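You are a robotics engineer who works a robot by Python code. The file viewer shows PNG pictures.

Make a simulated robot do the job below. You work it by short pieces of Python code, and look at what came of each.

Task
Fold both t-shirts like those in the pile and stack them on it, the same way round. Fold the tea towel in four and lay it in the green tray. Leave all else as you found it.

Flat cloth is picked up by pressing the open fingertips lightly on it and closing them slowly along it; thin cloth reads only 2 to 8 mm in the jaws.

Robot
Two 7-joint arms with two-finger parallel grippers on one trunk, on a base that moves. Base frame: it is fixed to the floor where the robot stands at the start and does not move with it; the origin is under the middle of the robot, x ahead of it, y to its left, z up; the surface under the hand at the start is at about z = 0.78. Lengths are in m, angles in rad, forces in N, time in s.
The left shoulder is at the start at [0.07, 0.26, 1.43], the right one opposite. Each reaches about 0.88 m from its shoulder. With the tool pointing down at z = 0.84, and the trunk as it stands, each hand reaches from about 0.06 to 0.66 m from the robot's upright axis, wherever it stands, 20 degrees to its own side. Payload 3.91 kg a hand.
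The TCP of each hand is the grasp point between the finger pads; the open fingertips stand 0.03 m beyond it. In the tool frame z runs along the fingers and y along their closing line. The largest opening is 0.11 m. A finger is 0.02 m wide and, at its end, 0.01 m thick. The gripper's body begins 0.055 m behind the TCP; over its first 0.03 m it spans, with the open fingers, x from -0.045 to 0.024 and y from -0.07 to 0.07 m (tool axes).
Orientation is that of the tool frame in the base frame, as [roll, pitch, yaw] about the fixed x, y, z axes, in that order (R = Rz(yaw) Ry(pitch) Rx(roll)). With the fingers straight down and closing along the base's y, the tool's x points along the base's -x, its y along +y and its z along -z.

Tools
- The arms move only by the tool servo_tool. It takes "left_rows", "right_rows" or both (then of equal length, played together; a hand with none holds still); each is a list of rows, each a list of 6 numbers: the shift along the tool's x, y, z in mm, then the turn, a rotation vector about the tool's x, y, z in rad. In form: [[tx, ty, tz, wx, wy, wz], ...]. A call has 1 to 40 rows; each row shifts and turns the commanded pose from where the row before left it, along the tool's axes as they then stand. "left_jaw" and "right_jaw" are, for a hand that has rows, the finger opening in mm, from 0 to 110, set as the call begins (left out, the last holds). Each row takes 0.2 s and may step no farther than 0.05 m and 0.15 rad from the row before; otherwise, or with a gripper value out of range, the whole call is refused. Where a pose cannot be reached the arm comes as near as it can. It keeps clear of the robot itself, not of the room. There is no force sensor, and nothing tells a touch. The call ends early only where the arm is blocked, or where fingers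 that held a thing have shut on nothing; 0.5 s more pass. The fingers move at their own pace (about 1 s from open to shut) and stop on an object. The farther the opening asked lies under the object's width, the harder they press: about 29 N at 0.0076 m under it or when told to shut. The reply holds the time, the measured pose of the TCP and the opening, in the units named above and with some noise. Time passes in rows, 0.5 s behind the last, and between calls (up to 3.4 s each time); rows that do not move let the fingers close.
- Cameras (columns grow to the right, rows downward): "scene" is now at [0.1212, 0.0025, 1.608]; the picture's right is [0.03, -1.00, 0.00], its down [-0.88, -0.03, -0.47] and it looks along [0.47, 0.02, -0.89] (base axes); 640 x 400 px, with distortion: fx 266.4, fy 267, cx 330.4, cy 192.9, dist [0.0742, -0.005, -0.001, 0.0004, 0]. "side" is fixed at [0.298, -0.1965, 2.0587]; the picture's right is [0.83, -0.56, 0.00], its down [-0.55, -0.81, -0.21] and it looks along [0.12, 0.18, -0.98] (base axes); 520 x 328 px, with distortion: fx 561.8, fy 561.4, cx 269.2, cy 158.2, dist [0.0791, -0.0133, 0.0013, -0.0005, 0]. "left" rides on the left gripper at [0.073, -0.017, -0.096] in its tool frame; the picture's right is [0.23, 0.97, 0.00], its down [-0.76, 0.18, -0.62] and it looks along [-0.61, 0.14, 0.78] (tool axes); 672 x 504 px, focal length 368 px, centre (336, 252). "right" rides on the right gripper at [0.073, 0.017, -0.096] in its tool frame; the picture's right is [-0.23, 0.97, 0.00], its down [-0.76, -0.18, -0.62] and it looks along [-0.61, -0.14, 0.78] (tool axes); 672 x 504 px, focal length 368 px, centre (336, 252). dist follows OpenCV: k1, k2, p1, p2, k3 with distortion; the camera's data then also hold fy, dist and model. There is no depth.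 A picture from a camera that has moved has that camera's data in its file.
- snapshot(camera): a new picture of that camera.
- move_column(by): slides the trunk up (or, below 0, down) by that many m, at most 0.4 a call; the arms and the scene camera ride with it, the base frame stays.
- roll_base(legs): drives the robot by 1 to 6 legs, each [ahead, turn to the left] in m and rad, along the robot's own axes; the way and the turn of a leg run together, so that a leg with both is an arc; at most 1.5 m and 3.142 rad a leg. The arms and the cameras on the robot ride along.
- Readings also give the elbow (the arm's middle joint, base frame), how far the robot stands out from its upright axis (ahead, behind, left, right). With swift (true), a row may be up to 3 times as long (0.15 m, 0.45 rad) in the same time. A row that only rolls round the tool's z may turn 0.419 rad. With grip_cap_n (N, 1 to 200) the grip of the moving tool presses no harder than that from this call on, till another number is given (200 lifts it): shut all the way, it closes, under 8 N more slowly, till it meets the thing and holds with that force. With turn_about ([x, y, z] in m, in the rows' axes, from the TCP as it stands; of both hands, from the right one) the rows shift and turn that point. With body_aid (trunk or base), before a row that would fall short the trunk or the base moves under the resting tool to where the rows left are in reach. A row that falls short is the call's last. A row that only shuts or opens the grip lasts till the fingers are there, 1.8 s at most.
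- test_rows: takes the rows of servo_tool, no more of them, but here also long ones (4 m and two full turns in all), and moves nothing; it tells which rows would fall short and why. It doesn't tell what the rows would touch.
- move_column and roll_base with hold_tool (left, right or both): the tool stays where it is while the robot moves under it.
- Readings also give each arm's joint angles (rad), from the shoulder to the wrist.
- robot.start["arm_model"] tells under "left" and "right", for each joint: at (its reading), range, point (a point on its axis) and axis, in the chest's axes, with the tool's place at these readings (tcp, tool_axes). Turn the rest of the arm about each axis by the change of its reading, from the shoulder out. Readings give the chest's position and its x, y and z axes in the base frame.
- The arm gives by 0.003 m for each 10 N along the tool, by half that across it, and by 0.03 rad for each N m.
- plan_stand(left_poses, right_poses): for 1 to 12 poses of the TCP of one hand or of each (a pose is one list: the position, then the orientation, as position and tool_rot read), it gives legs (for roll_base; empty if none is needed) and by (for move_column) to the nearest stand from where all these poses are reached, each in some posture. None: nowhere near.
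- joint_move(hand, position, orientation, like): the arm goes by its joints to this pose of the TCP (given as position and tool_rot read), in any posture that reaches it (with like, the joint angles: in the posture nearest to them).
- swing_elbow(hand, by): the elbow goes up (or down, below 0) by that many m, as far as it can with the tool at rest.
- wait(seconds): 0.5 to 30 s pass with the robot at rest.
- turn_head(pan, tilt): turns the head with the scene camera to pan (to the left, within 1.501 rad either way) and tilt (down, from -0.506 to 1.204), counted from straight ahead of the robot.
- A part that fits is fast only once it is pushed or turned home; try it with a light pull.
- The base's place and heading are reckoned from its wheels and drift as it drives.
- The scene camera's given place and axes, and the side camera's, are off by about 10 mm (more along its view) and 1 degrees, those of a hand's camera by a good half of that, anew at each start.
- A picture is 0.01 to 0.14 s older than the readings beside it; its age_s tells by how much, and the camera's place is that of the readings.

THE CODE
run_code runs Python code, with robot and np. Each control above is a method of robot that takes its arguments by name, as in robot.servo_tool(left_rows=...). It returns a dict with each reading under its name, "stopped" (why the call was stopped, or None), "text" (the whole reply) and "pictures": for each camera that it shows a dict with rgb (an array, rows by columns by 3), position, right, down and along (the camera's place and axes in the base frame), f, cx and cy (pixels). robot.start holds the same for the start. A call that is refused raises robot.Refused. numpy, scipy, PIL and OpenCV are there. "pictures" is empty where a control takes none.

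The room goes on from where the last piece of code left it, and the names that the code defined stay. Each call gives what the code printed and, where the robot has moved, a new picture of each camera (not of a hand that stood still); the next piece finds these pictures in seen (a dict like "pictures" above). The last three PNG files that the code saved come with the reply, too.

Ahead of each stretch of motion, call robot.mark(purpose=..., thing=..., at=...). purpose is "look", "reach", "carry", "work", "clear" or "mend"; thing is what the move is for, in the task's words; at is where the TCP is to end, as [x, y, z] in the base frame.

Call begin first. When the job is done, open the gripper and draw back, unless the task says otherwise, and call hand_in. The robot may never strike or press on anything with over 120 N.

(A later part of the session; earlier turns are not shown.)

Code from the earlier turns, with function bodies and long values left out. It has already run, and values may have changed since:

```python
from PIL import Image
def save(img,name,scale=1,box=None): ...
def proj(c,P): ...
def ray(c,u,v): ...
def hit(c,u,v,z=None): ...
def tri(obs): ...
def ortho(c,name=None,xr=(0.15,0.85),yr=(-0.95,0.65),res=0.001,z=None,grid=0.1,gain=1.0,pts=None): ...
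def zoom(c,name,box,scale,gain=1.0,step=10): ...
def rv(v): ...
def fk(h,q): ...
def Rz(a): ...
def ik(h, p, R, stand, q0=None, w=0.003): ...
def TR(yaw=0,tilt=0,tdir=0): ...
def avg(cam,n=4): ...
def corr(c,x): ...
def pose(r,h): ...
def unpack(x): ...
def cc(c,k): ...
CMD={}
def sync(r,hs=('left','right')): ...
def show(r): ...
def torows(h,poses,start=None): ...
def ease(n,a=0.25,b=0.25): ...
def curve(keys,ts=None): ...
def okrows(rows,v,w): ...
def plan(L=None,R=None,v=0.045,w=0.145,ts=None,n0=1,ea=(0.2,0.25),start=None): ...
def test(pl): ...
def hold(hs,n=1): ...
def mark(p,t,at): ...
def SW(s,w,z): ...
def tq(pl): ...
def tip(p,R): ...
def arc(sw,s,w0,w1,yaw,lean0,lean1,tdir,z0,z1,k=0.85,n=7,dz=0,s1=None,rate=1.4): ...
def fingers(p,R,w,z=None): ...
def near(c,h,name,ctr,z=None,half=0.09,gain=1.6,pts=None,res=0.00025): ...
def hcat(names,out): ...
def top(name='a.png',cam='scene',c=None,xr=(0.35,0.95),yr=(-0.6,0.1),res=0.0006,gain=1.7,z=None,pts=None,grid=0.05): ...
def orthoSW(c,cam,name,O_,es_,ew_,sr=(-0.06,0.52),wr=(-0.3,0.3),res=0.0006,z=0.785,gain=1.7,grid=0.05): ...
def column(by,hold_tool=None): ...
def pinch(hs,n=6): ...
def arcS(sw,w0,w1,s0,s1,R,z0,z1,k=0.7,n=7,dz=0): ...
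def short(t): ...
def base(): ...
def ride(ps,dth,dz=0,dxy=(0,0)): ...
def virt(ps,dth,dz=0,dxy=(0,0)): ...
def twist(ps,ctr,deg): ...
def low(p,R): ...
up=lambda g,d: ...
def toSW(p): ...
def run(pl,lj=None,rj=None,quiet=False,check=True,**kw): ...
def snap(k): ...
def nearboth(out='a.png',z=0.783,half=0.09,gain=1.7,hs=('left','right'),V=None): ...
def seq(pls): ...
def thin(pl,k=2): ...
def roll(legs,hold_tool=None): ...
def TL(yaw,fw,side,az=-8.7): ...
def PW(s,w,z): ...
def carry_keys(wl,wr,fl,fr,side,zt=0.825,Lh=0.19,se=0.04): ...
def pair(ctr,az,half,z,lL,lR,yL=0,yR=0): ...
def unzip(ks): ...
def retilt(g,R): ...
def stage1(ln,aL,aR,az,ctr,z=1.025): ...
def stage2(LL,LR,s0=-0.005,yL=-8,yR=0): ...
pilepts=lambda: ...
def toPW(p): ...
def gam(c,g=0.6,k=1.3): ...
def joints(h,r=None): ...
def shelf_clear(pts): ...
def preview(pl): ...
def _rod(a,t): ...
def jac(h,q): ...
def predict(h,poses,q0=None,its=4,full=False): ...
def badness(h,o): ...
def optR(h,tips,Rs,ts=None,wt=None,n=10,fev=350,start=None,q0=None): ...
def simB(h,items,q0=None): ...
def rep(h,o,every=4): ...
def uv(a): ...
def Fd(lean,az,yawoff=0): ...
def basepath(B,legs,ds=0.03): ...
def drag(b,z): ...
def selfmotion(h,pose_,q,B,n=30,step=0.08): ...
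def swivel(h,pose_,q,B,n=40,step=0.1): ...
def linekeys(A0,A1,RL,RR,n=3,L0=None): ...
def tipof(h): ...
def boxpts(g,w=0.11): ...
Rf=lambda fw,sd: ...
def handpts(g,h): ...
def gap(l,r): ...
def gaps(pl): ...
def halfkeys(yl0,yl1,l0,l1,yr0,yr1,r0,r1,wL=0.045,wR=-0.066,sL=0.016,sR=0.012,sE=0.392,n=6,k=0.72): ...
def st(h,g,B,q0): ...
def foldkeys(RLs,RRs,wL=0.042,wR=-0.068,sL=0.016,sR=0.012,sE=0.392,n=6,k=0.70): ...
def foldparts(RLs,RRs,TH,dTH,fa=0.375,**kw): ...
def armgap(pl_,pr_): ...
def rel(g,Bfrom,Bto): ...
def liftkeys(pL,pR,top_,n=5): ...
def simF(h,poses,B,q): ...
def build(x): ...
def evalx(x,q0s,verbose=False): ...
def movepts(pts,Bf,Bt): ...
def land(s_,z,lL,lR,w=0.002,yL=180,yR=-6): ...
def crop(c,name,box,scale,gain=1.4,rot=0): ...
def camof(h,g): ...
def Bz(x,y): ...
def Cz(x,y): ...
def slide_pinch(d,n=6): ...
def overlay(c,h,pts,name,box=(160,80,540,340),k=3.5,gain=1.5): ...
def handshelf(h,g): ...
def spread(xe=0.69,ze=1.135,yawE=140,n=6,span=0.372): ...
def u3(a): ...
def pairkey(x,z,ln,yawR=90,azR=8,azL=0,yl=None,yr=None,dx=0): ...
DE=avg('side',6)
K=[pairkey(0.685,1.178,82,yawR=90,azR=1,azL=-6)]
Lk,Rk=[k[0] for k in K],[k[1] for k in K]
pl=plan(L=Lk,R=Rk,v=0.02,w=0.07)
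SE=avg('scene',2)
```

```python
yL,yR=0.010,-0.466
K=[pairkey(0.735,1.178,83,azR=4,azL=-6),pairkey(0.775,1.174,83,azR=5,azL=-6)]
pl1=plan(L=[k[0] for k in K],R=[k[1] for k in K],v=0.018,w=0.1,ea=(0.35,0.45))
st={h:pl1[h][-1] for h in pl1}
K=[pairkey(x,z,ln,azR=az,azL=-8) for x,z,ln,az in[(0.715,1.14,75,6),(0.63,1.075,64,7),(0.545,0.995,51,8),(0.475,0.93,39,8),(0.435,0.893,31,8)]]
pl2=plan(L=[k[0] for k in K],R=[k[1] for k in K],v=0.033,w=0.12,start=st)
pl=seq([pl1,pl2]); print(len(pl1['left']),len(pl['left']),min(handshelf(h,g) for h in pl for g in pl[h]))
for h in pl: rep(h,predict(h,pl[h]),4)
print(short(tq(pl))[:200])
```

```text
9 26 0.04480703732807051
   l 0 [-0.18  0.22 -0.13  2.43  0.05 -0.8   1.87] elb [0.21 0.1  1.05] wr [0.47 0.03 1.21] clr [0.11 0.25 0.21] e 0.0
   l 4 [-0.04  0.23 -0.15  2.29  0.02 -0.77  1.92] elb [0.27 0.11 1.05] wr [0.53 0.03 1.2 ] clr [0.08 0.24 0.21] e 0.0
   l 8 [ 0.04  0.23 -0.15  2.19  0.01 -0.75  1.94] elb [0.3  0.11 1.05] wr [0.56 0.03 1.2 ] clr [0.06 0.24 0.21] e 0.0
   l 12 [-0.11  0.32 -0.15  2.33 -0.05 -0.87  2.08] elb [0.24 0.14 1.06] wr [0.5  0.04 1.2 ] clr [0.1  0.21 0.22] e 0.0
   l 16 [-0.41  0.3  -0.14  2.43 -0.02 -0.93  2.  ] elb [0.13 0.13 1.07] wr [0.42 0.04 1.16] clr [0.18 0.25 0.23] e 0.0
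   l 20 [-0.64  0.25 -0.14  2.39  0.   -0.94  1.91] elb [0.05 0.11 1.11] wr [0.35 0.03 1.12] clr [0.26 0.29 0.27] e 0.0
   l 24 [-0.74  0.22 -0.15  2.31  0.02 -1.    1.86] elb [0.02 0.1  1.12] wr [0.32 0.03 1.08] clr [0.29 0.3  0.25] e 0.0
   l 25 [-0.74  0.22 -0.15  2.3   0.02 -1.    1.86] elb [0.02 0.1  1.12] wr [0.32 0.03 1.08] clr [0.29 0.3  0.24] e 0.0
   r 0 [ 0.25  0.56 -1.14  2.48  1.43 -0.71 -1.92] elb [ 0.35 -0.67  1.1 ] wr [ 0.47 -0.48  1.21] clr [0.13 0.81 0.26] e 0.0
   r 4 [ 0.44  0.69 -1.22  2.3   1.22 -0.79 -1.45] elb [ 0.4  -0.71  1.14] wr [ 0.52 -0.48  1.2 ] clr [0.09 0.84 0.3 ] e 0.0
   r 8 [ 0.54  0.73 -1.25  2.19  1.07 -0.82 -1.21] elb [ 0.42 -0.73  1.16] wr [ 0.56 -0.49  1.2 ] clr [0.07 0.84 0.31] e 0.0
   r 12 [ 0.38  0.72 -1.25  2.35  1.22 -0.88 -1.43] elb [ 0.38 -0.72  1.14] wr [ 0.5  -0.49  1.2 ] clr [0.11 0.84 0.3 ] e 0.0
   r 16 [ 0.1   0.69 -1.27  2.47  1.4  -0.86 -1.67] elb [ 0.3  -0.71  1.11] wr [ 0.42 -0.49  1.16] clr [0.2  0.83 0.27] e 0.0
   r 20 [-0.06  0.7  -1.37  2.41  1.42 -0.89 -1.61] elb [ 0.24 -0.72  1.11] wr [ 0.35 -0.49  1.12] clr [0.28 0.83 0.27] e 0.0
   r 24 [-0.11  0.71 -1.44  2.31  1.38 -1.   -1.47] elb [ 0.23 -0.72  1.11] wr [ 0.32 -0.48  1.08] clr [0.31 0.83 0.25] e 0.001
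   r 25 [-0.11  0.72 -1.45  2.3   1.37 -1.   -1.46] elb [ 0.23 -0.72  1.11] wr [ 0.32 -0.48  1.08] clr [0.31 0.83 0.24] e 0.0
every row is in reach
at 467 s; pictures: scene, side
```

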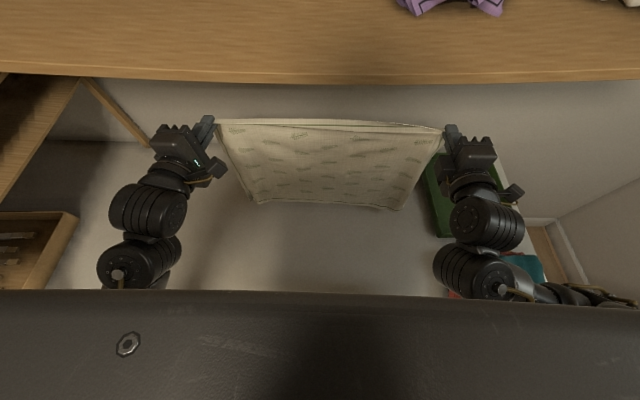

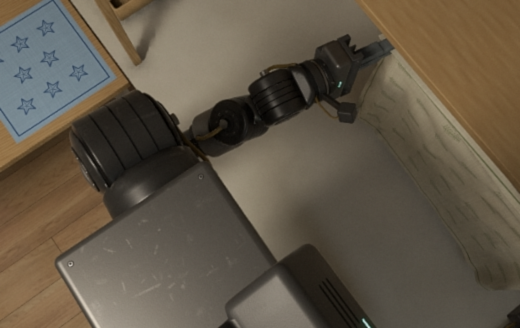

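```python
K=[pairkey(x,z,ln,azR=az,azL=-8) for x,z,ln,az in[(0.715,1.14,75,7),(0.63,1.075,64,10),(0.545,0.995,51,13),(0.475,0.93,39,15),(0.435,0.893,31,15)]]
pl2=plan(L=[k[0] for k in K],R=[k[1] for k in K],v=0.033,w=0.12,start=st)
pl=seq([pl1,pl2])
mark('work','tea towel',K[-1][0][0])
run(pl)
SE=avg('scene',5); DE=avg('side',5)
top('t1.png','scene',SE,xr=(0.35,0.80),yr=(-0.55,0.08),res=0.0005,gain=1.6,z=0.783); Image.open('t1.png').save('a.png')
top('b.png','side',DE,xr=(0.35,0.80),yr=(-0.55,0.08),res=0.0005,gain=1.6,z=0.783)
```

```text
t 472.4 stopped None base [0.1812, -0.2372, 0.01] chest z 1.4175
  left [0.42   0.0113 0.9194] w 0.0024 err [ 0.3 -0.9  0.7] [-0.004 -0.003 -0.001] elbow [0.024, 0.104, 1.124] q [-0.74  0.23 -0.16  2.3   0.02 -1.    1.87]
  right [ 0.421  -0.4688  0.9201] w 0.0024 err [0.9 1.2 1.4] [-0.001 -0.005 -0.005] elbow [0.222, -0.749, 1.135] q [-0.15  0.8  -1.36  2.3   1.06 -1.   -1.17]
at 473 s; pictures: scene, right, left, side, t1.png, a.png, b.png
```

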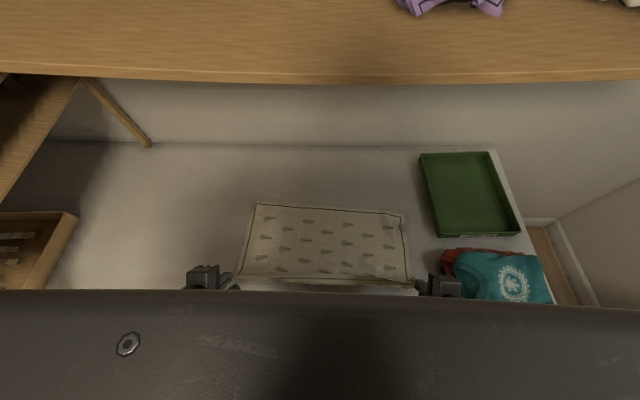

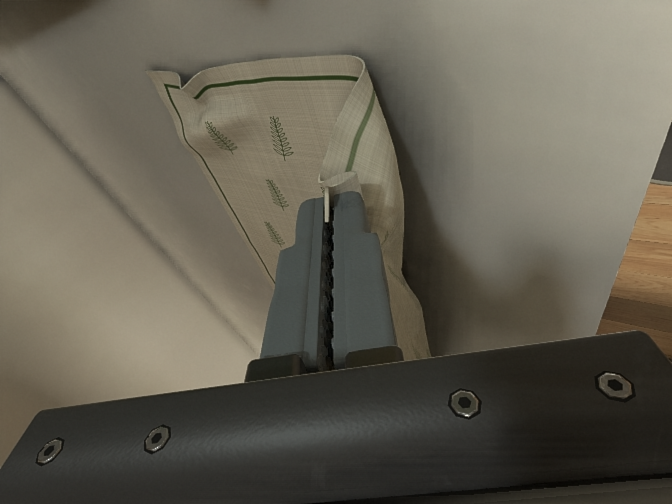

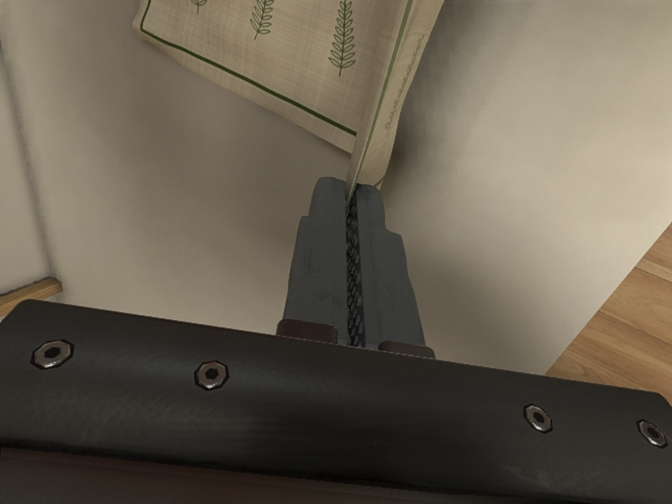

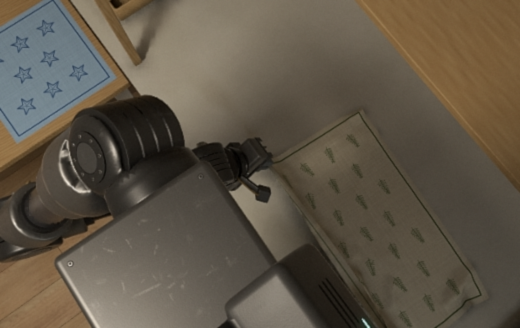

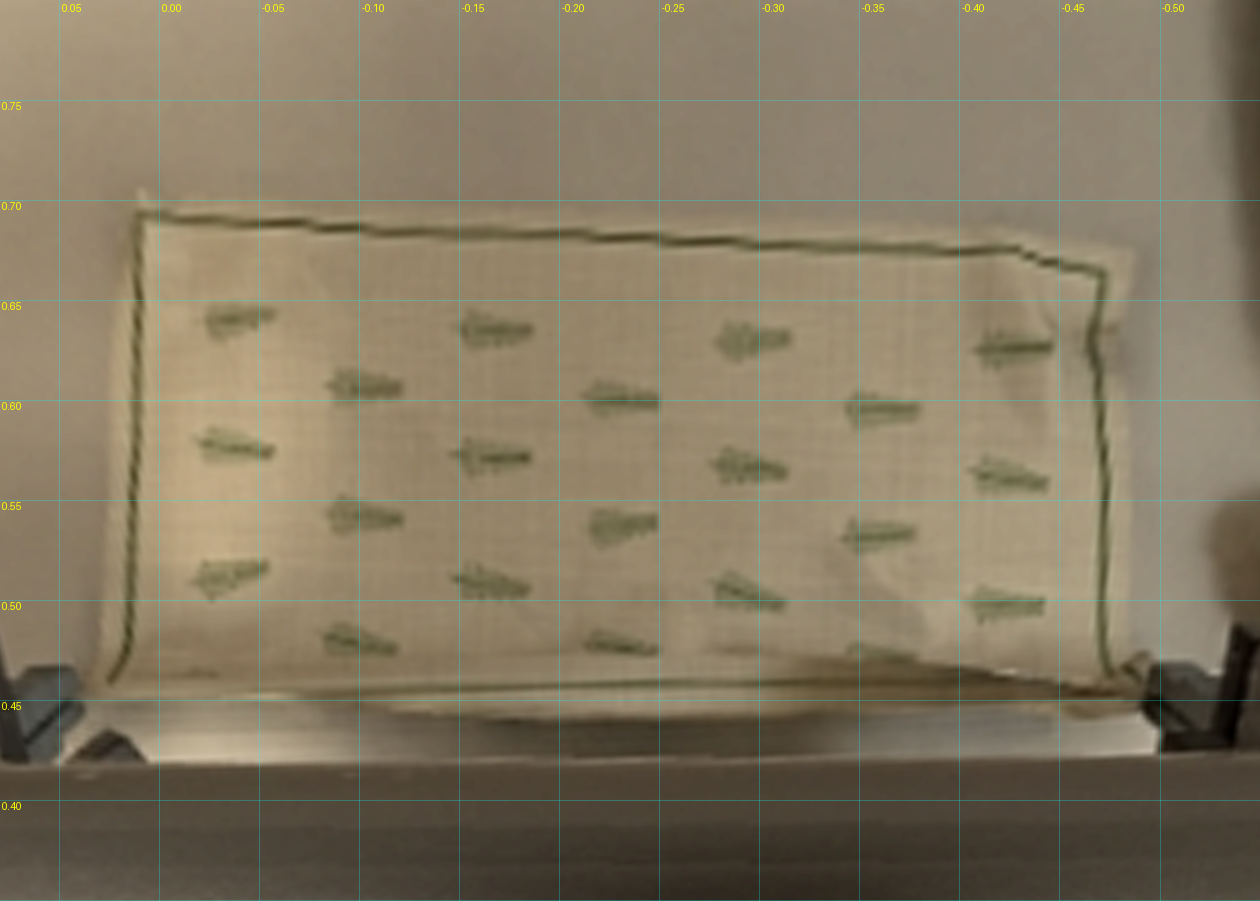

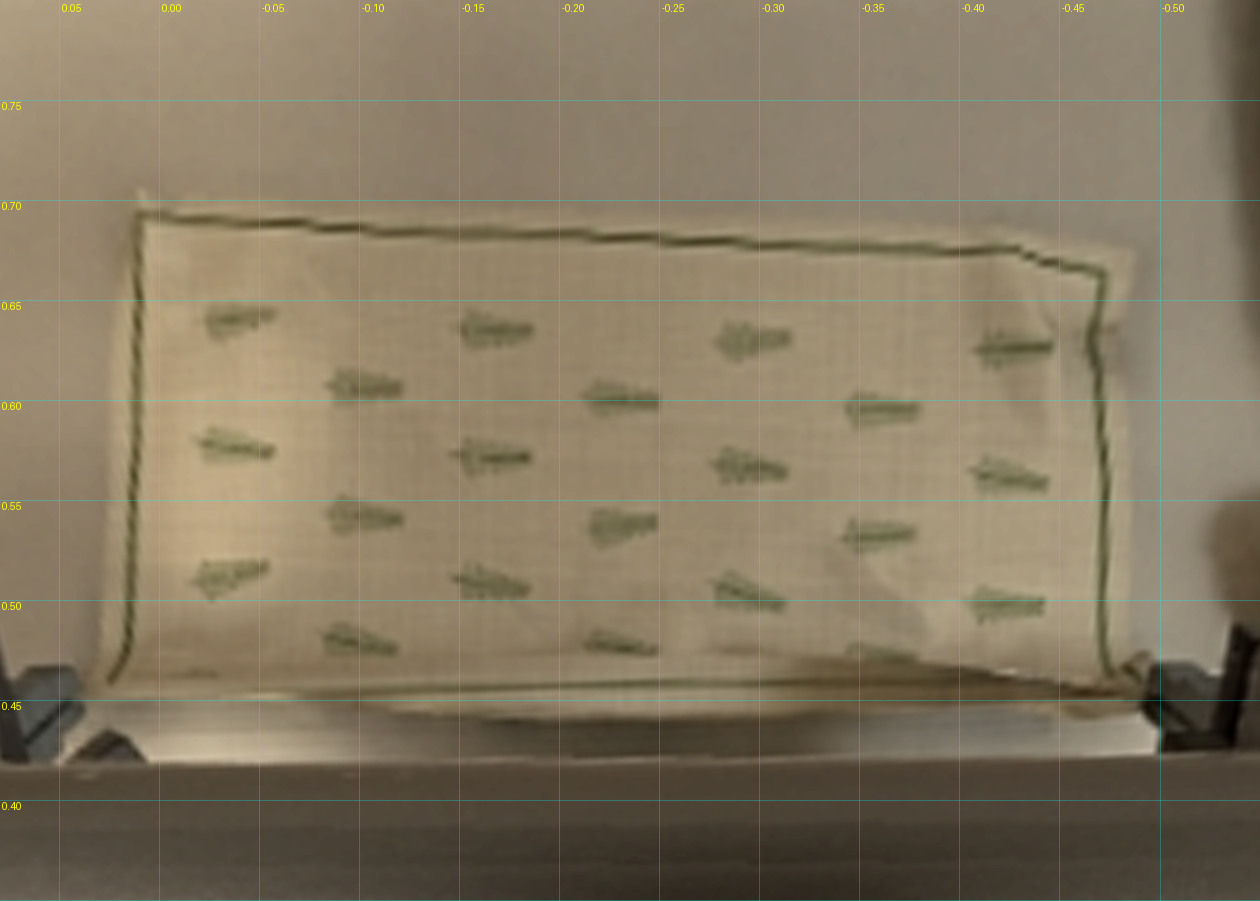

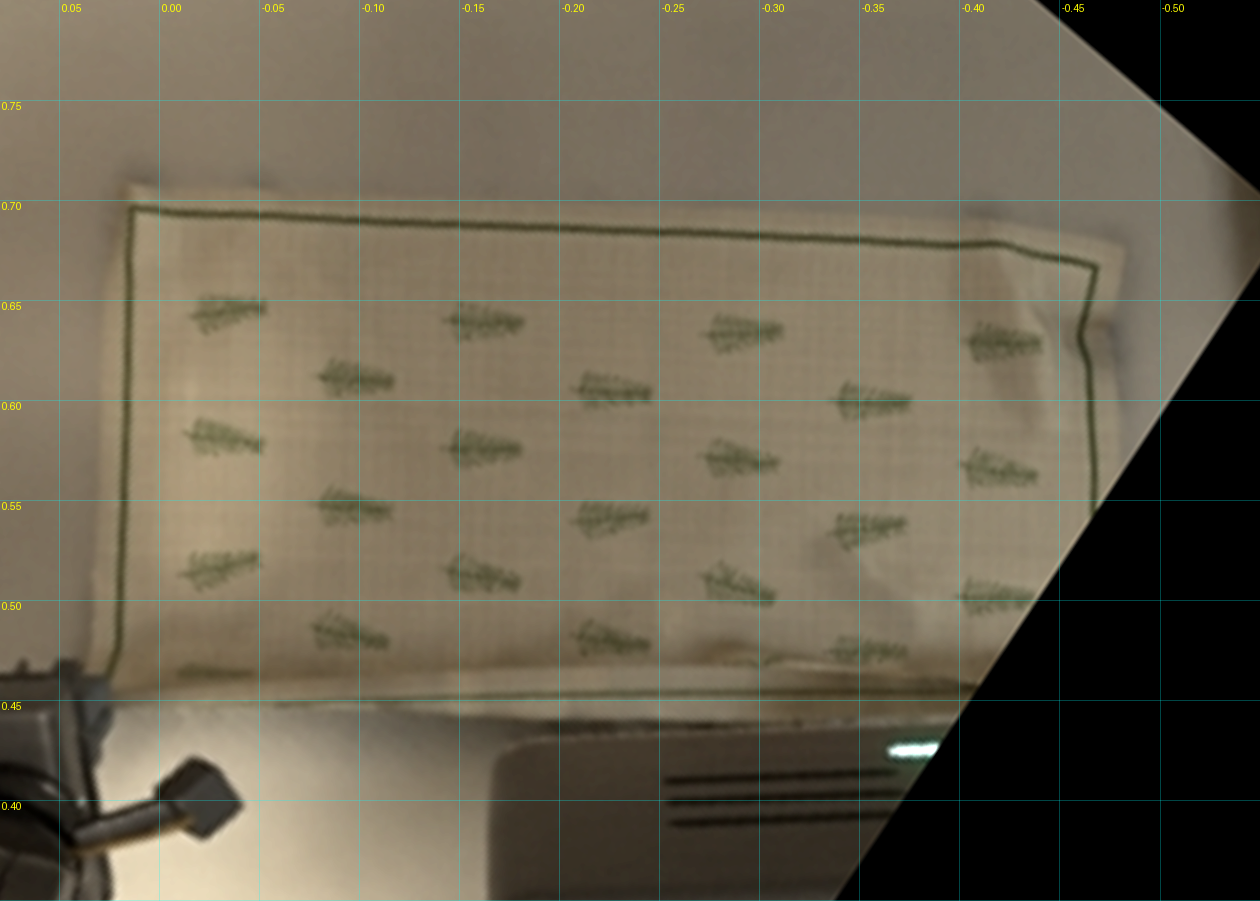

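```python
VL=avg('left',3); VR=avg('right',3)
near(VL,'left','t1.png',(0.62,0.0),z=0.783,half=0.11,gain=1.5,res=0.0003)
near(VR,'right','t2.png',(0.60,-0.45),z=0.783,half=0.11,gain=1.6,res=0.0003)
hcat(['t1.png','t2.png'],'a.png')
```

```text
at 473 s; pictures: a.png
```

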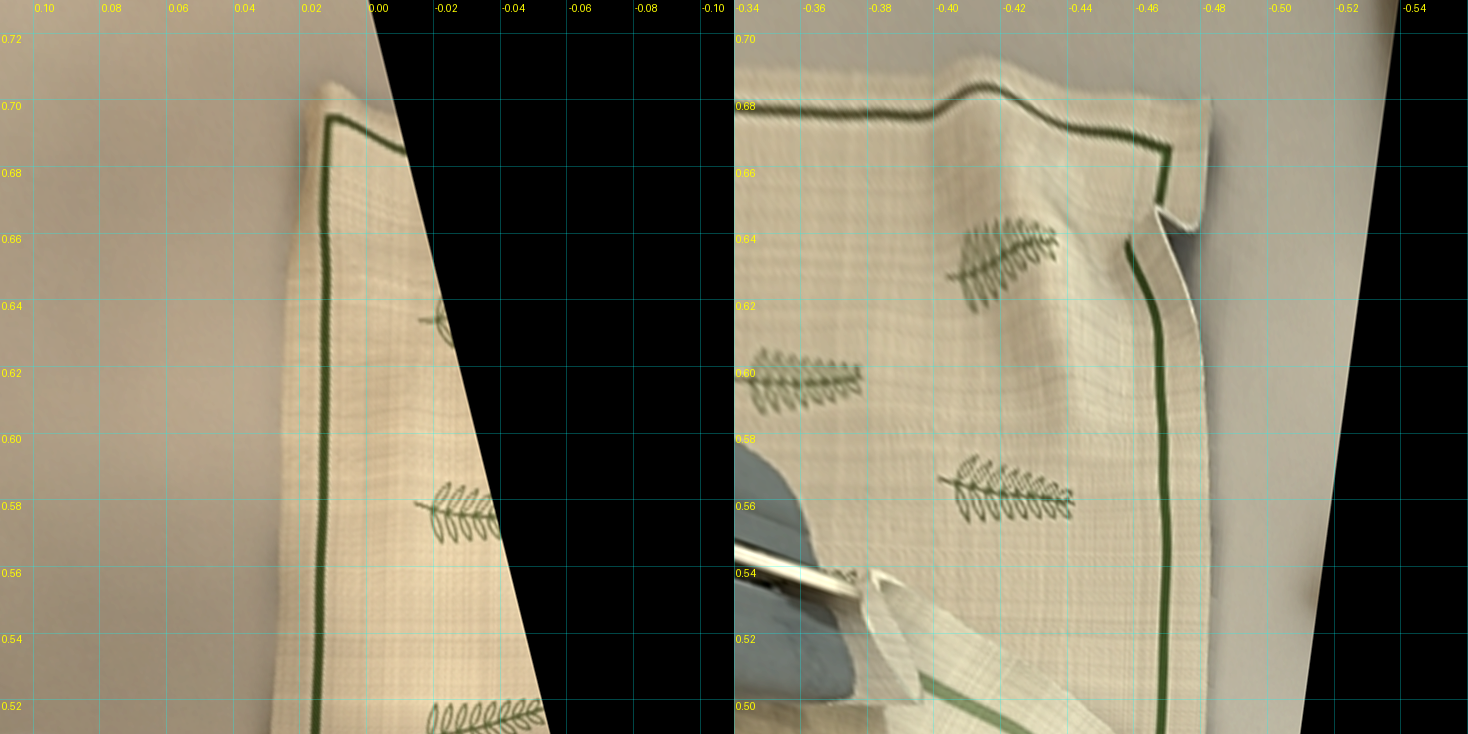

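```python
K=[]
for x,z,ln,f in[(0.50,0.908,32,0.3),(0.575,0.893,28,0.6),(0.632,0.845,20,0.85),(0.655,0.808,14,1),(0.662,0.789,12,1)]:
    K.append(pairkey(x,z,ln,yawR=89,azR=15-5*f,azL=-8+2*f,yl=0.010-0.012*f,yr=-0.466-0.007*f,dx=-0.008*f))
Lk,Rk=[k[0] for k in K],[k[1] for k in K]
pl=plan(L=Lk,R=Rk,v=0.028,w=0.12,ea=(0.15,0.35)); print(len(pl['left']))
for h in pl: rep(h,predict(h,pl[h]),4)
assert max(abs(x[0][4]) for h in pl for x in predict(h,pl[h]))<1.3
mark('work','tea towel',Lk[-1][0])
run(pl)
SE=avg('scene',4); top('a.png','scene',SE,xr=(0.42,0.80),yr=(-0.55,0.08),res=0.0005,gain=1.6,z=0.785)
```

```text
15
   l 0 [-0.72  0.23 -0.16  2.3   0.02 -1.02  1.87] elb [0.03 0.1  1.12] wr [0.33 0.03 1.08] clr [0.29 0.3  0.24] e 0.0
   l 4 [-0.4   0.33 -0.2   2.22 -0.27 -1.22  2.25] elb [0.14 0.14 1.07] wr [0.42 0.02 1.09] clr [0.23 0.24 0.23] e 0.001
   l 8 [-0.05  0.18 -0.06  1.86 -0.82 -1.32  2.55] elb [0.26 0.09 1.04] wr [0.54 0.01 1.07] clr [0.2  0.26 0.2 ] e 0.002
   l 12 [ 0.15  0.19 -0.19  1.45 -0.72 -1.27  2.5 ] elb [0.34 0.09 1.05] wr [0.62 0.   1.01] clr [0.23 0.26 0.18] e 0.002
   l 14 [ 0.18  0.19 -0.21  1.4  -0.7  -1.25  2.49] elb [0.35 0.09 1.06] wr [0.62 0.   1.  ] clr [0.23 0.26 0.17] e 0.0
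   r 0 [-0.13  0.82 -1.37  2.3   1.03 -1.01 -1.13] elb [ 0.23 -0.75  1.14] wr [ 0.33 -0.5   1.08] clr [0.31 0.84 0.25] e 0.001
   r 4 [ 0.33  0.93 -1.45  2.23  0.21 -1.18 -0.22] elb [ 0.34 -0.78  1.18] wr [ 0.42 -0.49  1.09] clr [0.24 0.84 0.26] e 0.0
   r 8 [ 0.62  0.77 -1.34  1.89 -0.76 -0.96  0.56] elb [ 0.43 -0.74  1.18] wr [ 0.53 -0.49  1.06] clr [0.15 0.84 0.23] e 0.0
   r 12 [ 0.68  0.61 -1.34  1.5  -0.86 -0.75  0.5 ] elb [ 0.47 -0.69  1.17] wr [ 0.6  -0.48  1.01] clr [0.15 0.84 0.18] e 0.001
   r 14 [ 0.69  0.59 -1.35  1.44 -0.85 -0.72  0.47] elb [ 0.47 -0.68  1.17] wr [ 0.61 -0.48  1.  ] clr [0.15 0.84 0.17] e 0.0
t 475.8 stopped None base [0.1812, -0.2372, 0.01] chest z 1.4168
  left [ 0.6638 -0.0014  0.8193] w 0.0024 err [ 0.  -0.1  1. ] [-0.002 -0.002  0.001] elbow [0.341, 0.084, 1.053] q [ 0.16  0.18 -0.18  1.41 -0.67 -1.26  2.44]
  right [ 0.6483 -0.4748  0.8191] w 0.0024 err [ 0.4 -0.7  0.8] [ 0.    -0.004 -0.002] elbow [0.472, -0.681, 1.166] q [ 0.69  0.59 -1.35  1.45 -0.85 -0.72  0.48]
at 476 s; pictures: scene, right, left, side, a.png
```

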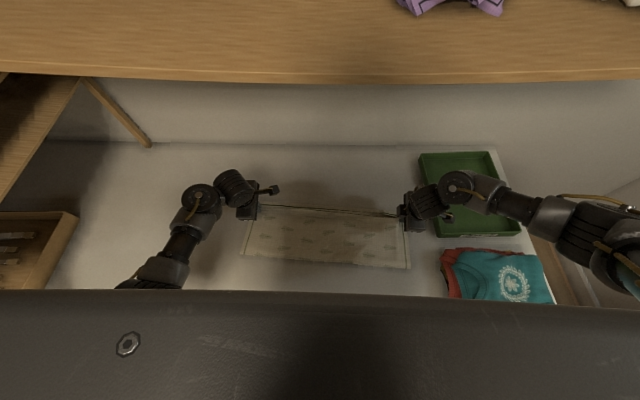

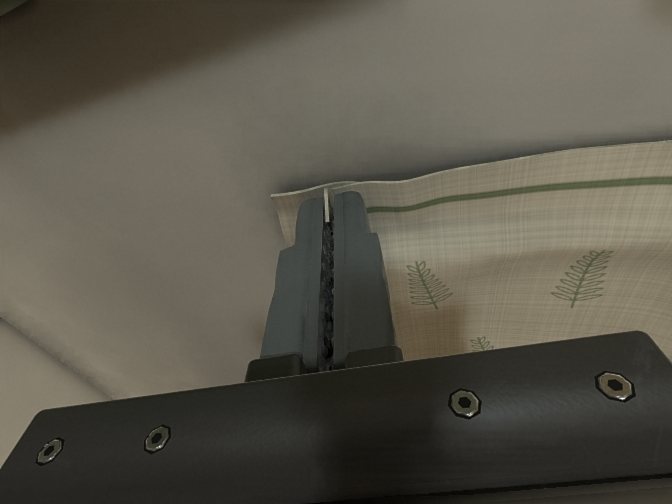

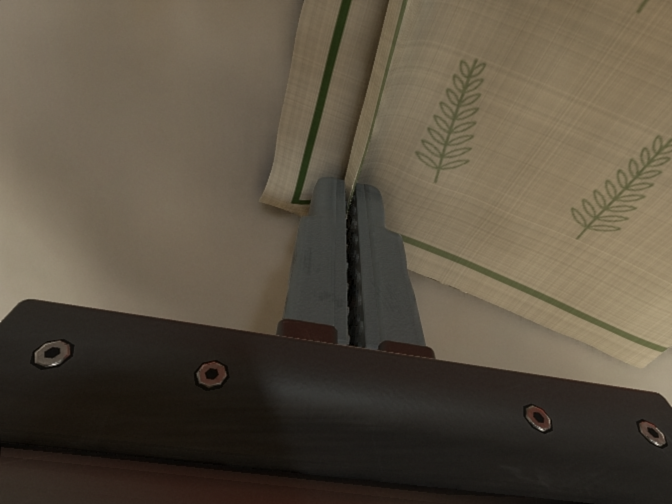

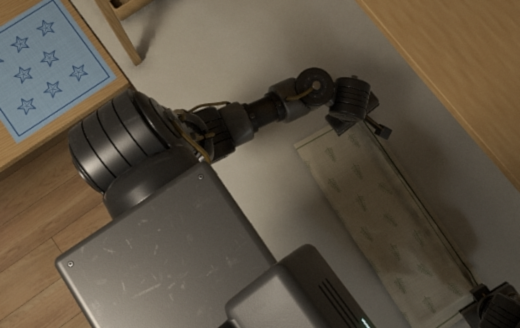

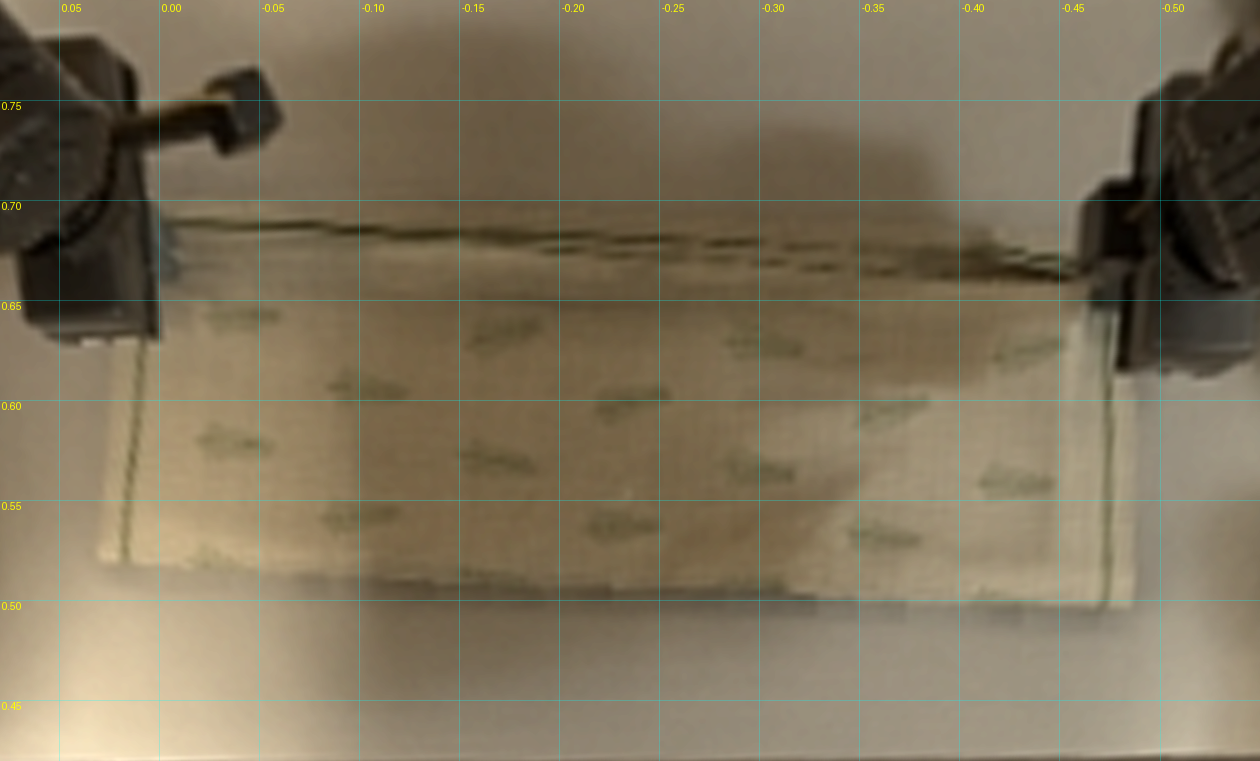

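```python
tL,tR=tipof('left'),tipof('right'); RL_,RR_=CMD['left'][1],CMD['right'][1]
def rel_keys(t,R,inw,yaw1,az):
    return [tip(t+[0.014,0,0.0005],R),tip(t+[0.042,0,0.002],R),tip(t+[0.055,0.005*inw,0.025],R),tip(t+[0.035,0.05*inw,0.075],TR(yaw1,22,az))]
Lk=rel_keys(tL,RL_,-1,75,-15); Rk=rel_keys(tR,RR_,1,106,25)
pl=plan(L=Lk,R=Rk,v=0.03,w=0.12,ts=np.array([0,0.3,0.52,0.7,1]),n0=11); preview(pl)
mark('clear','tea towel',Lk[-1][0])
run(pl,lj=34,rj=34,grip_cap_n=200)
SE=avg('scene',5); DE=avg('side',5)
top('a.png','scene',SE,xr=(0.44,0.76),yr=(-0.55,0.08),res=0.0005,gain=1.6,z=0.785); top('b.png','side',DE,xr=(0.44,0.76),yr=(-0.55,0.08),res=0.0005,gain=1.6,z=0.785)
```

```text
left q [ 0.2   0.15 -0.2   1.6  -0.82 -1.28  2.35] elbow [0.35 0.08 1.06] clear shelf/rack/table [0.182 0.261 0.169] q6 min -1.29
  right q [ 0.79  0.62 -1.37  1.65 -0.82 -0.75  0.29] elbow [ 0.49 -0.69  1.19] clear shelf/rack/table [0.109 0.823 0.169] q6 min -0.75
t 483.8 stopped None base [0.1812, -0.2372, 0.01] chest z 1.4174
  left [ 0.6942 -0.0492  0.8927] w 0.0343 err [ 0.1 -0.1  0.9] [0.001 0.005 0.004] elbow [0.354, 0.073, 1.056] q [ 0.2   0.15 -0.2   1.6  -0.83 -1.29  2.35]
  right [ 0.6796 -0.4289  0.8926] w 0.0343 err [ 0.8 -1.2  0.8] [-0.004 -0.004 -0.001] elbow [0.492, -0.692, 1.194] q [ 0.79  0.63 -1.38  1.66 -0.82 -0.75  0.3 ]
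at 484 s; pictures: scene, right, left, side, a.png, b.png
```

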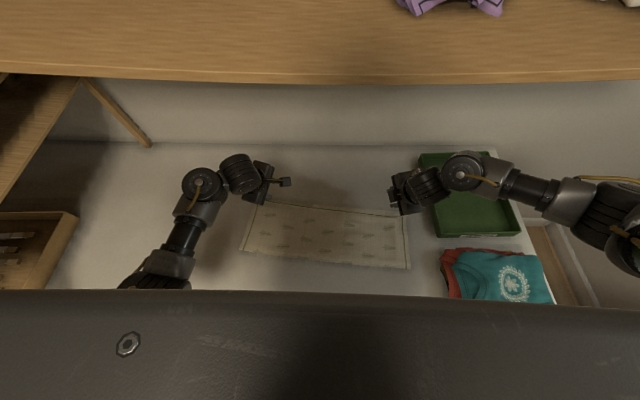

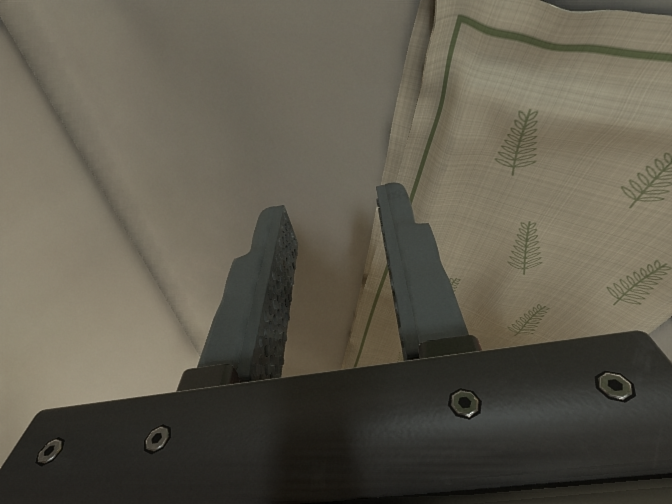

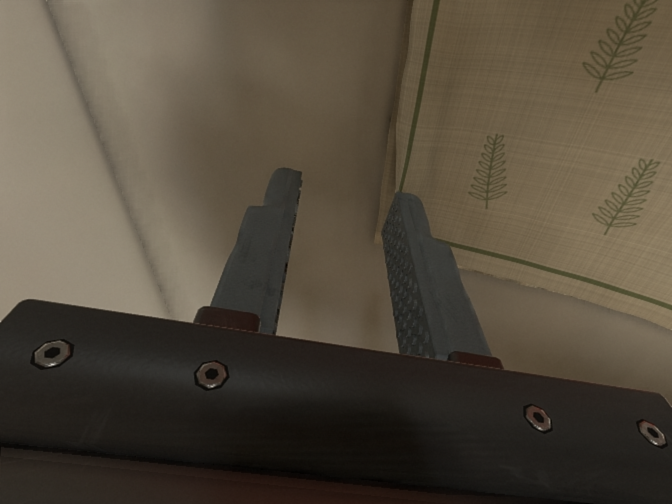

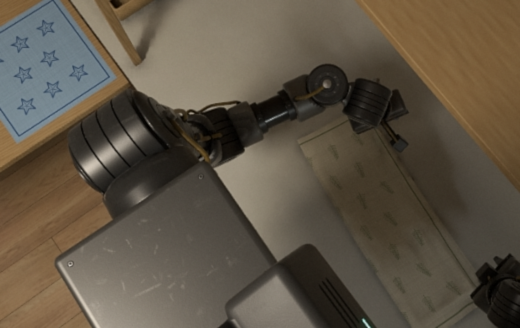

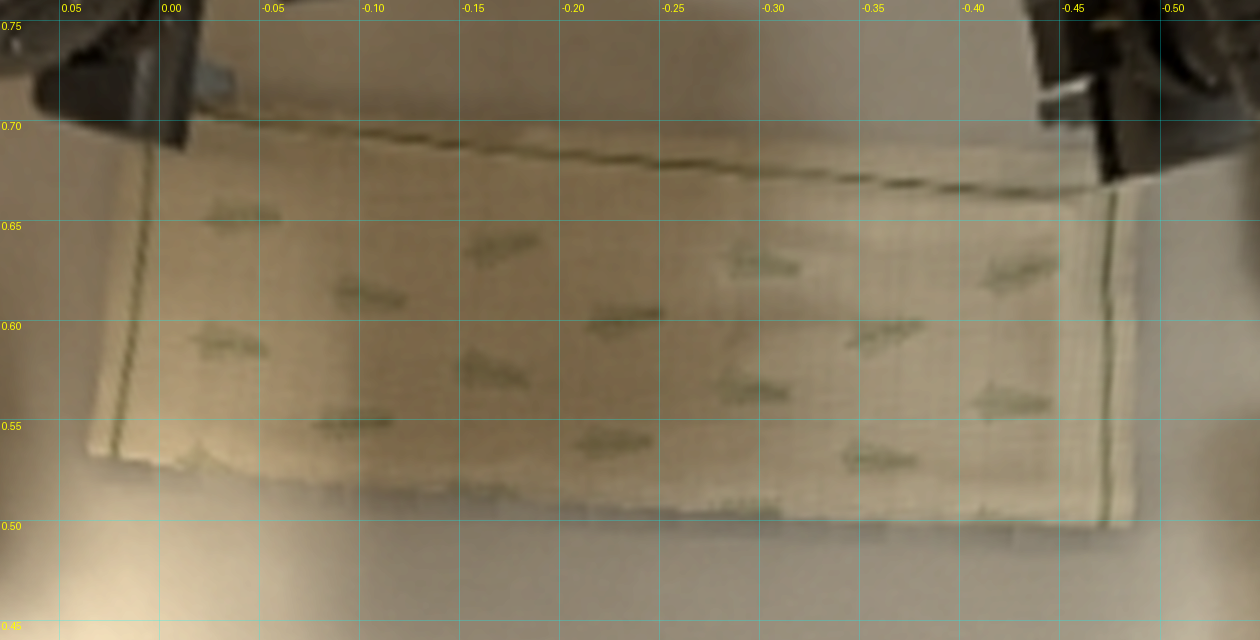

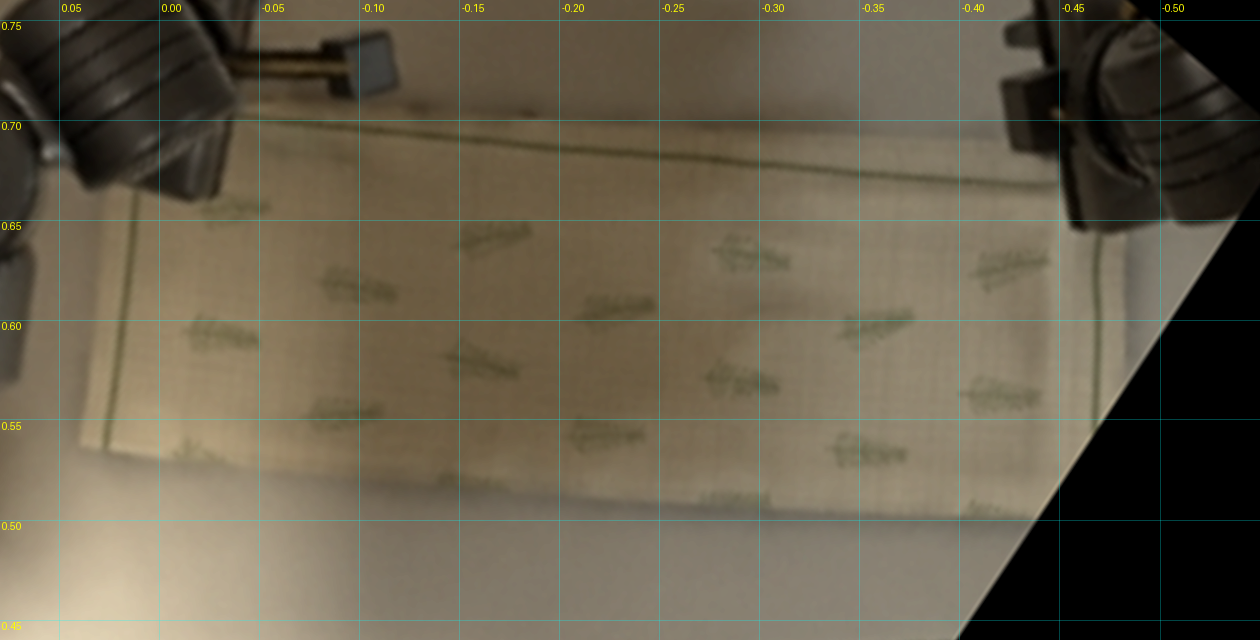

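```python
MF=np.array([0.697,-0.236,0.781]); MN=np.array([0.508,-0.224,0.781]); em=(MF-MN)/np.linalg.norm(MF-MN); azm=np.degrees(np.arctan2(em[1],em[0])); print(azm)
RLg=TR(azm,18,azm); RRg=TR(azm+180,4,azm)
gL=low(MN+0.009*em+[0,0,0.002],RLg); gR=tip(MF-0.016*em+[0,0,0.002],RRg)
pL=tip(MN+0.01*em+[0,0.01,0.05],TR(azm,27,-20)); pR=tip(MF-0.016*em+[0,-0.01,0.05],TR(azm+180,16,35))
kL=tip((0.60,-0.15,0.86),TR(35,28,-22)); kR=tip((0.69,-0.33,0.86),TR(142,22,35))
pl=plan(L=[kL,pL],R=[kR,pR],v=0.04,w=0.145); print(len(pl['left']),gaps(pl).min())
st={h:pl[h][-1] for h in pl}; pl2=plan(L=[gL],R=[gR],v=0.02,w=0.08,start=st); print(gaps(pl2))
pa=seq([pl,pl2])
for h in pa: rep(h,predict(h,pa[h]),3)
print(short(tq(pa))[:300])
```

```text
-3.632950739488203
13 0.063
[0.091 0.089 0.088 0.087]
   l 0 [ 0.19  0.16 -0.23  1.61 -0.81 -1.28  2.34] elb [0.35 0.08 1.06] wr [ 0.62 -0.03  1.07] clr [0.18 0.27 0.22] e 0.001
   l 3 [ 0.15  0.3  -0.58  1.77 -0.65 -1.24  2.24] elb [0.33 0.12 1.06] wr [ 0.56 -0.08  1.06] clr [0.19 0.23 0.22] e 0.0
   l 6 [ 0.28  0.43 -1.09  1.87 -0.33 -1.23  2.02] elb [0.36 0.16 1.08] wr [ 0.49 -0.12  1.05] clr [0.22 0.19 0.22] e 0.0
   l 9 [ 0.47  0.39 -1.54  1.85 -0.15 -1.3   1.85] elb [0.42 0.14 1.1 ] wr [ 0.44 -0.16  1.04] clr [0.2  0.21 0.2 ] e 0.0
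   l 12 [ 0.55  0.34 -1.71  1.82 -0.13 -1.32  1.8 ] elb [0.44 0.12 1.1 ] wr [ 0.42 -0.18  1.03] clr [0.19 0.23 0.19] e 0.0
   l 15 [ 0.37  0.22 -1.38  1.61 -0.39 -1.34  1.7 ] elb [0.39 0.08 1.07] wr [ 0.45 -0.21  1.  ] clr [0.23 0.27 0.17] e 0.0
   l 16 [ 0.35  0.2  -1.34  1.57 -0.41 -1.35  1.68] elb [0.39 0.07 1.07] wr [ 0.46 -0.22  1.  ] clr [0.23 0.28 0.16] e 0.0
   r 0 [ 0.8   0.62 -1.39  1.65 -0.81 -0.75  0.28] elb [ 0.49 -0.69  1.19] wr [ 0.61 -0.45  1.07] clr [0.11 0.82 0.23] e 0.0
   r 3 [ 0.85  0.52 -1.47  1.61 -0.81 -0.73  0.05] elb [ 0.52 -0.66  1.19] wr [ 0.62 -0.42  1.07] clr [0.1  0.78 0.23] e 0.0
   r 6 [ 0.92  0.4  -1.57  1.53 -0.82 -0.69 -0.2 ] elb [ 0.54 -0.61  1.2 ] wr [ 0.62 -0.37  1.06] clr [0.08 0.73 0.23] e 0.0
   r 9 [ 0.97  0.22 -1.68  1.37 -0.86 -0.63 -0.44] elb [ 0.56 -0.55  1.2 ] wr [ 0.63 -0.31  1.05] clr [0.06 0.67 0.22] e 0.0
   r 12 [ 0.99  0.13 -1.73  1.27 -0.86 -0.59 -0.56] elb [ 0.57 -0.51  1.2 ] wr [ 0.63 -0.28  1.04] clr [0.06 0.65 0.21] e 0.0
   r 15 [ 0.96 -0.1  -1.76  0.82 -0.98 -0.42 -0.65] elb [ 0.56 -0.43  1.2 ] wr [ 0.66 -0.24  1.01] clr [0.07 0.61 0.17] e 0.001
   r 16 [ 0.95 -0.16 -1.77  0.68 -0.99 -0.37 -0.7 ] elb [ 0.55 -0.4   1.2 ] wr [ 0.67 -0.23  1.  ] clr [0.07 0.6  0.17] e 0.0
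every row is in reach
at 484 s; pictures: scene, side
```

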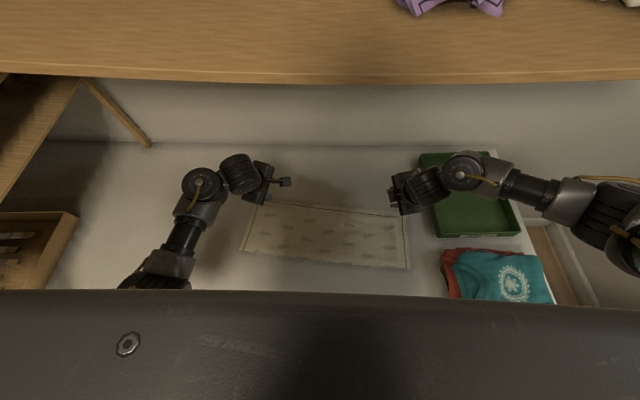

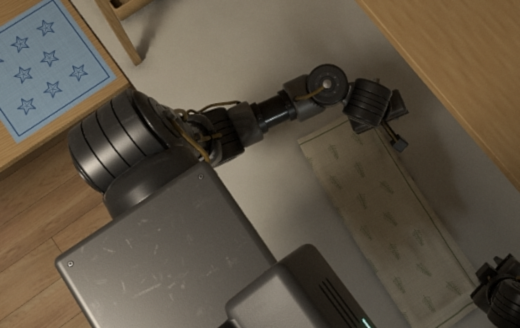

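```python
SE=avg('scene',4); top('a.png','scene',SE,xr=(0.55,0.95),yr=(-0.88,-0.48),res=0.0005,gain=1.8,z=0.785)
def traykeys(x,z,ln,azL,azR,half=0.078,yc=None,rot=3.9):
    c=np.array([x,-0.678+np.tan(np.radians(rot))*(x-0.755) if yc is None else yc,z]); e=u3(90+rot)
    return tip(c+half*e,TR(-90+rot,ln,azL)),tip(c-half*e,TR(90+rot,ln,azR))
TK=[(0.87,1.07,72,-24,-6),(0.84,1.02,62,-24,-6),(0.76,0.92,42,-24,-6),(0.69,0.84,20,-24,-6),(0.655,0.805,8,-24,-6)]
for hd in(-0.45,-0.6):
  for cz in(1.33,1.27):
    B=(0.181,-0.237,hd,cz); print('heading',hd,'chest',cz)
    K=[traykeys(*k) for k in TK]
    for h,i,q0 in(('left',0,[0.5,0.2,-0.5,1.6,0,-0.6,-1.2]),('right',1,[0.5,0.2,-0.5,1.6,0,-0.6,-1.2])):
        ps=curve([k[i] for k in K])(np.linspace(0,1,13))
        q,e,_=ik(h,*ps[0],B,q0)
        o=simF(h,ps,B,q); rep(h,o,6)
    print('  gap',np.round([gap(*k) for k in K],3))
```

```text
heading -0.45 chest 1.33
   l 0 [ 0.69 -0.37 -0.59  1.1   0.77 -0.61 -1.2 ] elb [ 0.51 -0.27  1.08] wr [ 0.67 -0.51  1.14] clr [0.12 0.38 0.24] e 0.0
   l 6 [ 0.67 -0.37 -0.84  0.95  0.71 -1.13 -0.85] elb [ 0.5  -0.27  1.07] wr [ 0.62 -0.54  1.08] clr [0.15 0.38 0.22] e 0.001
   l 12 [ 0.77 -0.37 -0.45  0.62 -0.62 -1.46  0.23] elb [ 0.55 -0.29  1.14] wr [ 0.64 -0.55  1.03] clr [0.11 0.38 0.2 ] e 0.19
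   r 0 [ 0.83  0.22 -0.45  1.12 -0.33 -0.48 -1.18] elb [ 0.36 -0.69  1.1 ] wr [ 0.67 -0.73  1.14] clr [0.12 0.85 0.26] e 0.0
   r 6 [ 0.73  0.3  -0.38  1.14 -0.78 -0.82 -0.96] elb [ 0.33 -0.7   1.08] wr [ 0.62 -0.74  1.08] clr [0.17 0.85 0.24] e 0.0
   r 12 [ 0.87  0.23 -0.38  0.62 -1.05 -1.03 -0.95] elb [ 0.37 -0.7   1.11] wr [ 0.63 -0.76  1.02] clr [0.2  0.85 0.19] e 0.0
  gap [0.078 0.078 0.079 0.068 0.055]
heading -0.45 chest 1.27
   l 0 [ 0.76 -0.37 -0.61  1.19  0.86 -0.75 -1.29] elb [ 0.52 -0.28  1.04] wr [ 0.67 -0.51  1.14] clr [0.12 0.38 0.2 ] e 0.0
   l 6 [ 0.73 -0.37 -0.87  1.06  0.89 -1.28 -1.01] elb [ 0.51 -0.28  1.03] wr [ 0.62 -0.54  1.08] clr [0.17 0.38 0.19] e 0.001
   l 12 [ 0.9  -0.37 -0.44  0.57 -0.97 -1.49  0.56] elb [ 0.57 -0.3   1.11] wr [ 0.65 -0.55  1.02] clr [0.12 0.38 0.19] e 0.154
   r 0 [ 0.88  0.22 -0.39  1.21 -0.43 -0.6  -1.12] elb [ 0.37 -0.7   1.06] wr [ 0.67 -0.73  1.14] clr [0.12 0.85 0.22] e 0.0
   r 6 [ 0.79  0.28 -0.27  1.23 -1.   -0.95 -0.83] elb [ 0.34 -0.71  1.03] wr [ 0.62 -0.74  1.08] clr [0.17 0.85 0.19] e 0.0
   r 12 [ 0.91  0.23 -0.27  0.73 -1.35 -1.16 -0.72] elb [ 0.38 -0.7   1.07] wr [ 0.63 -0.76  1.02] clr [0.21 0.85 0.19] e 0.0
  gap [0.078 0.078 0.079 0.068 0.055]
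heading -0.6 chest 1.33
   l 0 [ 0.62 -0.26 -0.49  1.32  0.87 -0.66 -1.34] elb [ 0.51 -0.28  1.05] wr [ 0.67 -0.51  1.14] clr [0.12 0.41 0.21] e 0.0
   l 6 [ 0.58 -0.37 -0.57  1.1   1.05 -1.02 -1.33] elb [ 0.47 -0.3   1.05] wr [ 0.62 -0.54  1.08] clr [0.15 0.41 0.21] e 0.001
   l 12 [ 0.67 -0.37 -0.51  0.76  0.26 -1.4  -0.54] elb [ 0.5  -0.32  1.07] wr [ 0.62 -0.59  1.02] clr [0.14 0.41 0.19] e 0.001
   r 0 [ 0.96  0.02 -0.53  0.84 -0.31 -0.35 -1.26] elb [ 0.37 -0.66  1.13] wr [ 0.67 -0.73  1.14] clr [0.12 0.85 0.29] e 0.0
   r 6 [ 0.86  0.12 -0.5   0.89 -0.68 -0.75 -1.1 ] elb [ 0.33 -0.68  1.1 ] wr [ 0.62 -0.74  1.08] clr [0.17 0.85 0.25] e 0.0
   r 12 [ 1.06 -0.03 -0.41  0.16 -0.66 -0.93 -1.4 ] elb [ 0.39 -0.66  1.17] wr [ 0.63 -0.76  1.02] clr [0.19 0.85 0.19] e 0.001
  gap [0.078 0.078 0.079 0.068 0.055]
heading -0.6 chest 1.27
   l 0 [ 0.7  -0.27 -0.51  1.39  0.99 -0.78 -1.47] elb [ 0.53 -0.3   1.01] wr [ 0.67 -0.51  1.14] clr [0.12 0.41 0.17] e 0.0
   l 6 [ 0.68 -0.37 -0.65  1.17  1.31 -1.16 -1.53] elb [ 0.49 -0.32  1.02] wr [ 0.62 -0.54  1.08] clr [0.16 0.41 0.18] e 0.001
   l 12 [ 0.68 -0.37 -0.59  0.93  0.56 -1.59 -0.78] elb [ 0.5  -0.32  1.02] wr [ 0.62 -0.59  1.02] clr [0.16 0.41 0.17] e 0.001
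   r 0 [ 1.    0.03 -0.47  0.95 -0.39 -0.49 -1.22] elb [ 0.37 -0.67  1.09] wr [ 0.67 -0.73  1.14] clr [0.12 0.85 0.25] e 0.0
   r 6 [ 0.89  0.11 -0.39  1.01 -0.85 -0.9  -1.01] elb [ 0.33 -0.69  1.06] wr [ 0.62 -0.74  1.08] clr [0.17 0.85 0.22] e 0.0
   r 12 [ 1.03  0.04 -0.37  0.48 -1.02 -1.13 -1.05] elb [ 0.37 -0.68  1.1 ] wr [ 0.63 -0.76  1.02] clr [0.21 0.85 0.19] e 0.001
  gap [0.078 0.078 0.079 0.068 0.055]
at 484 s; pictures: a.png
```

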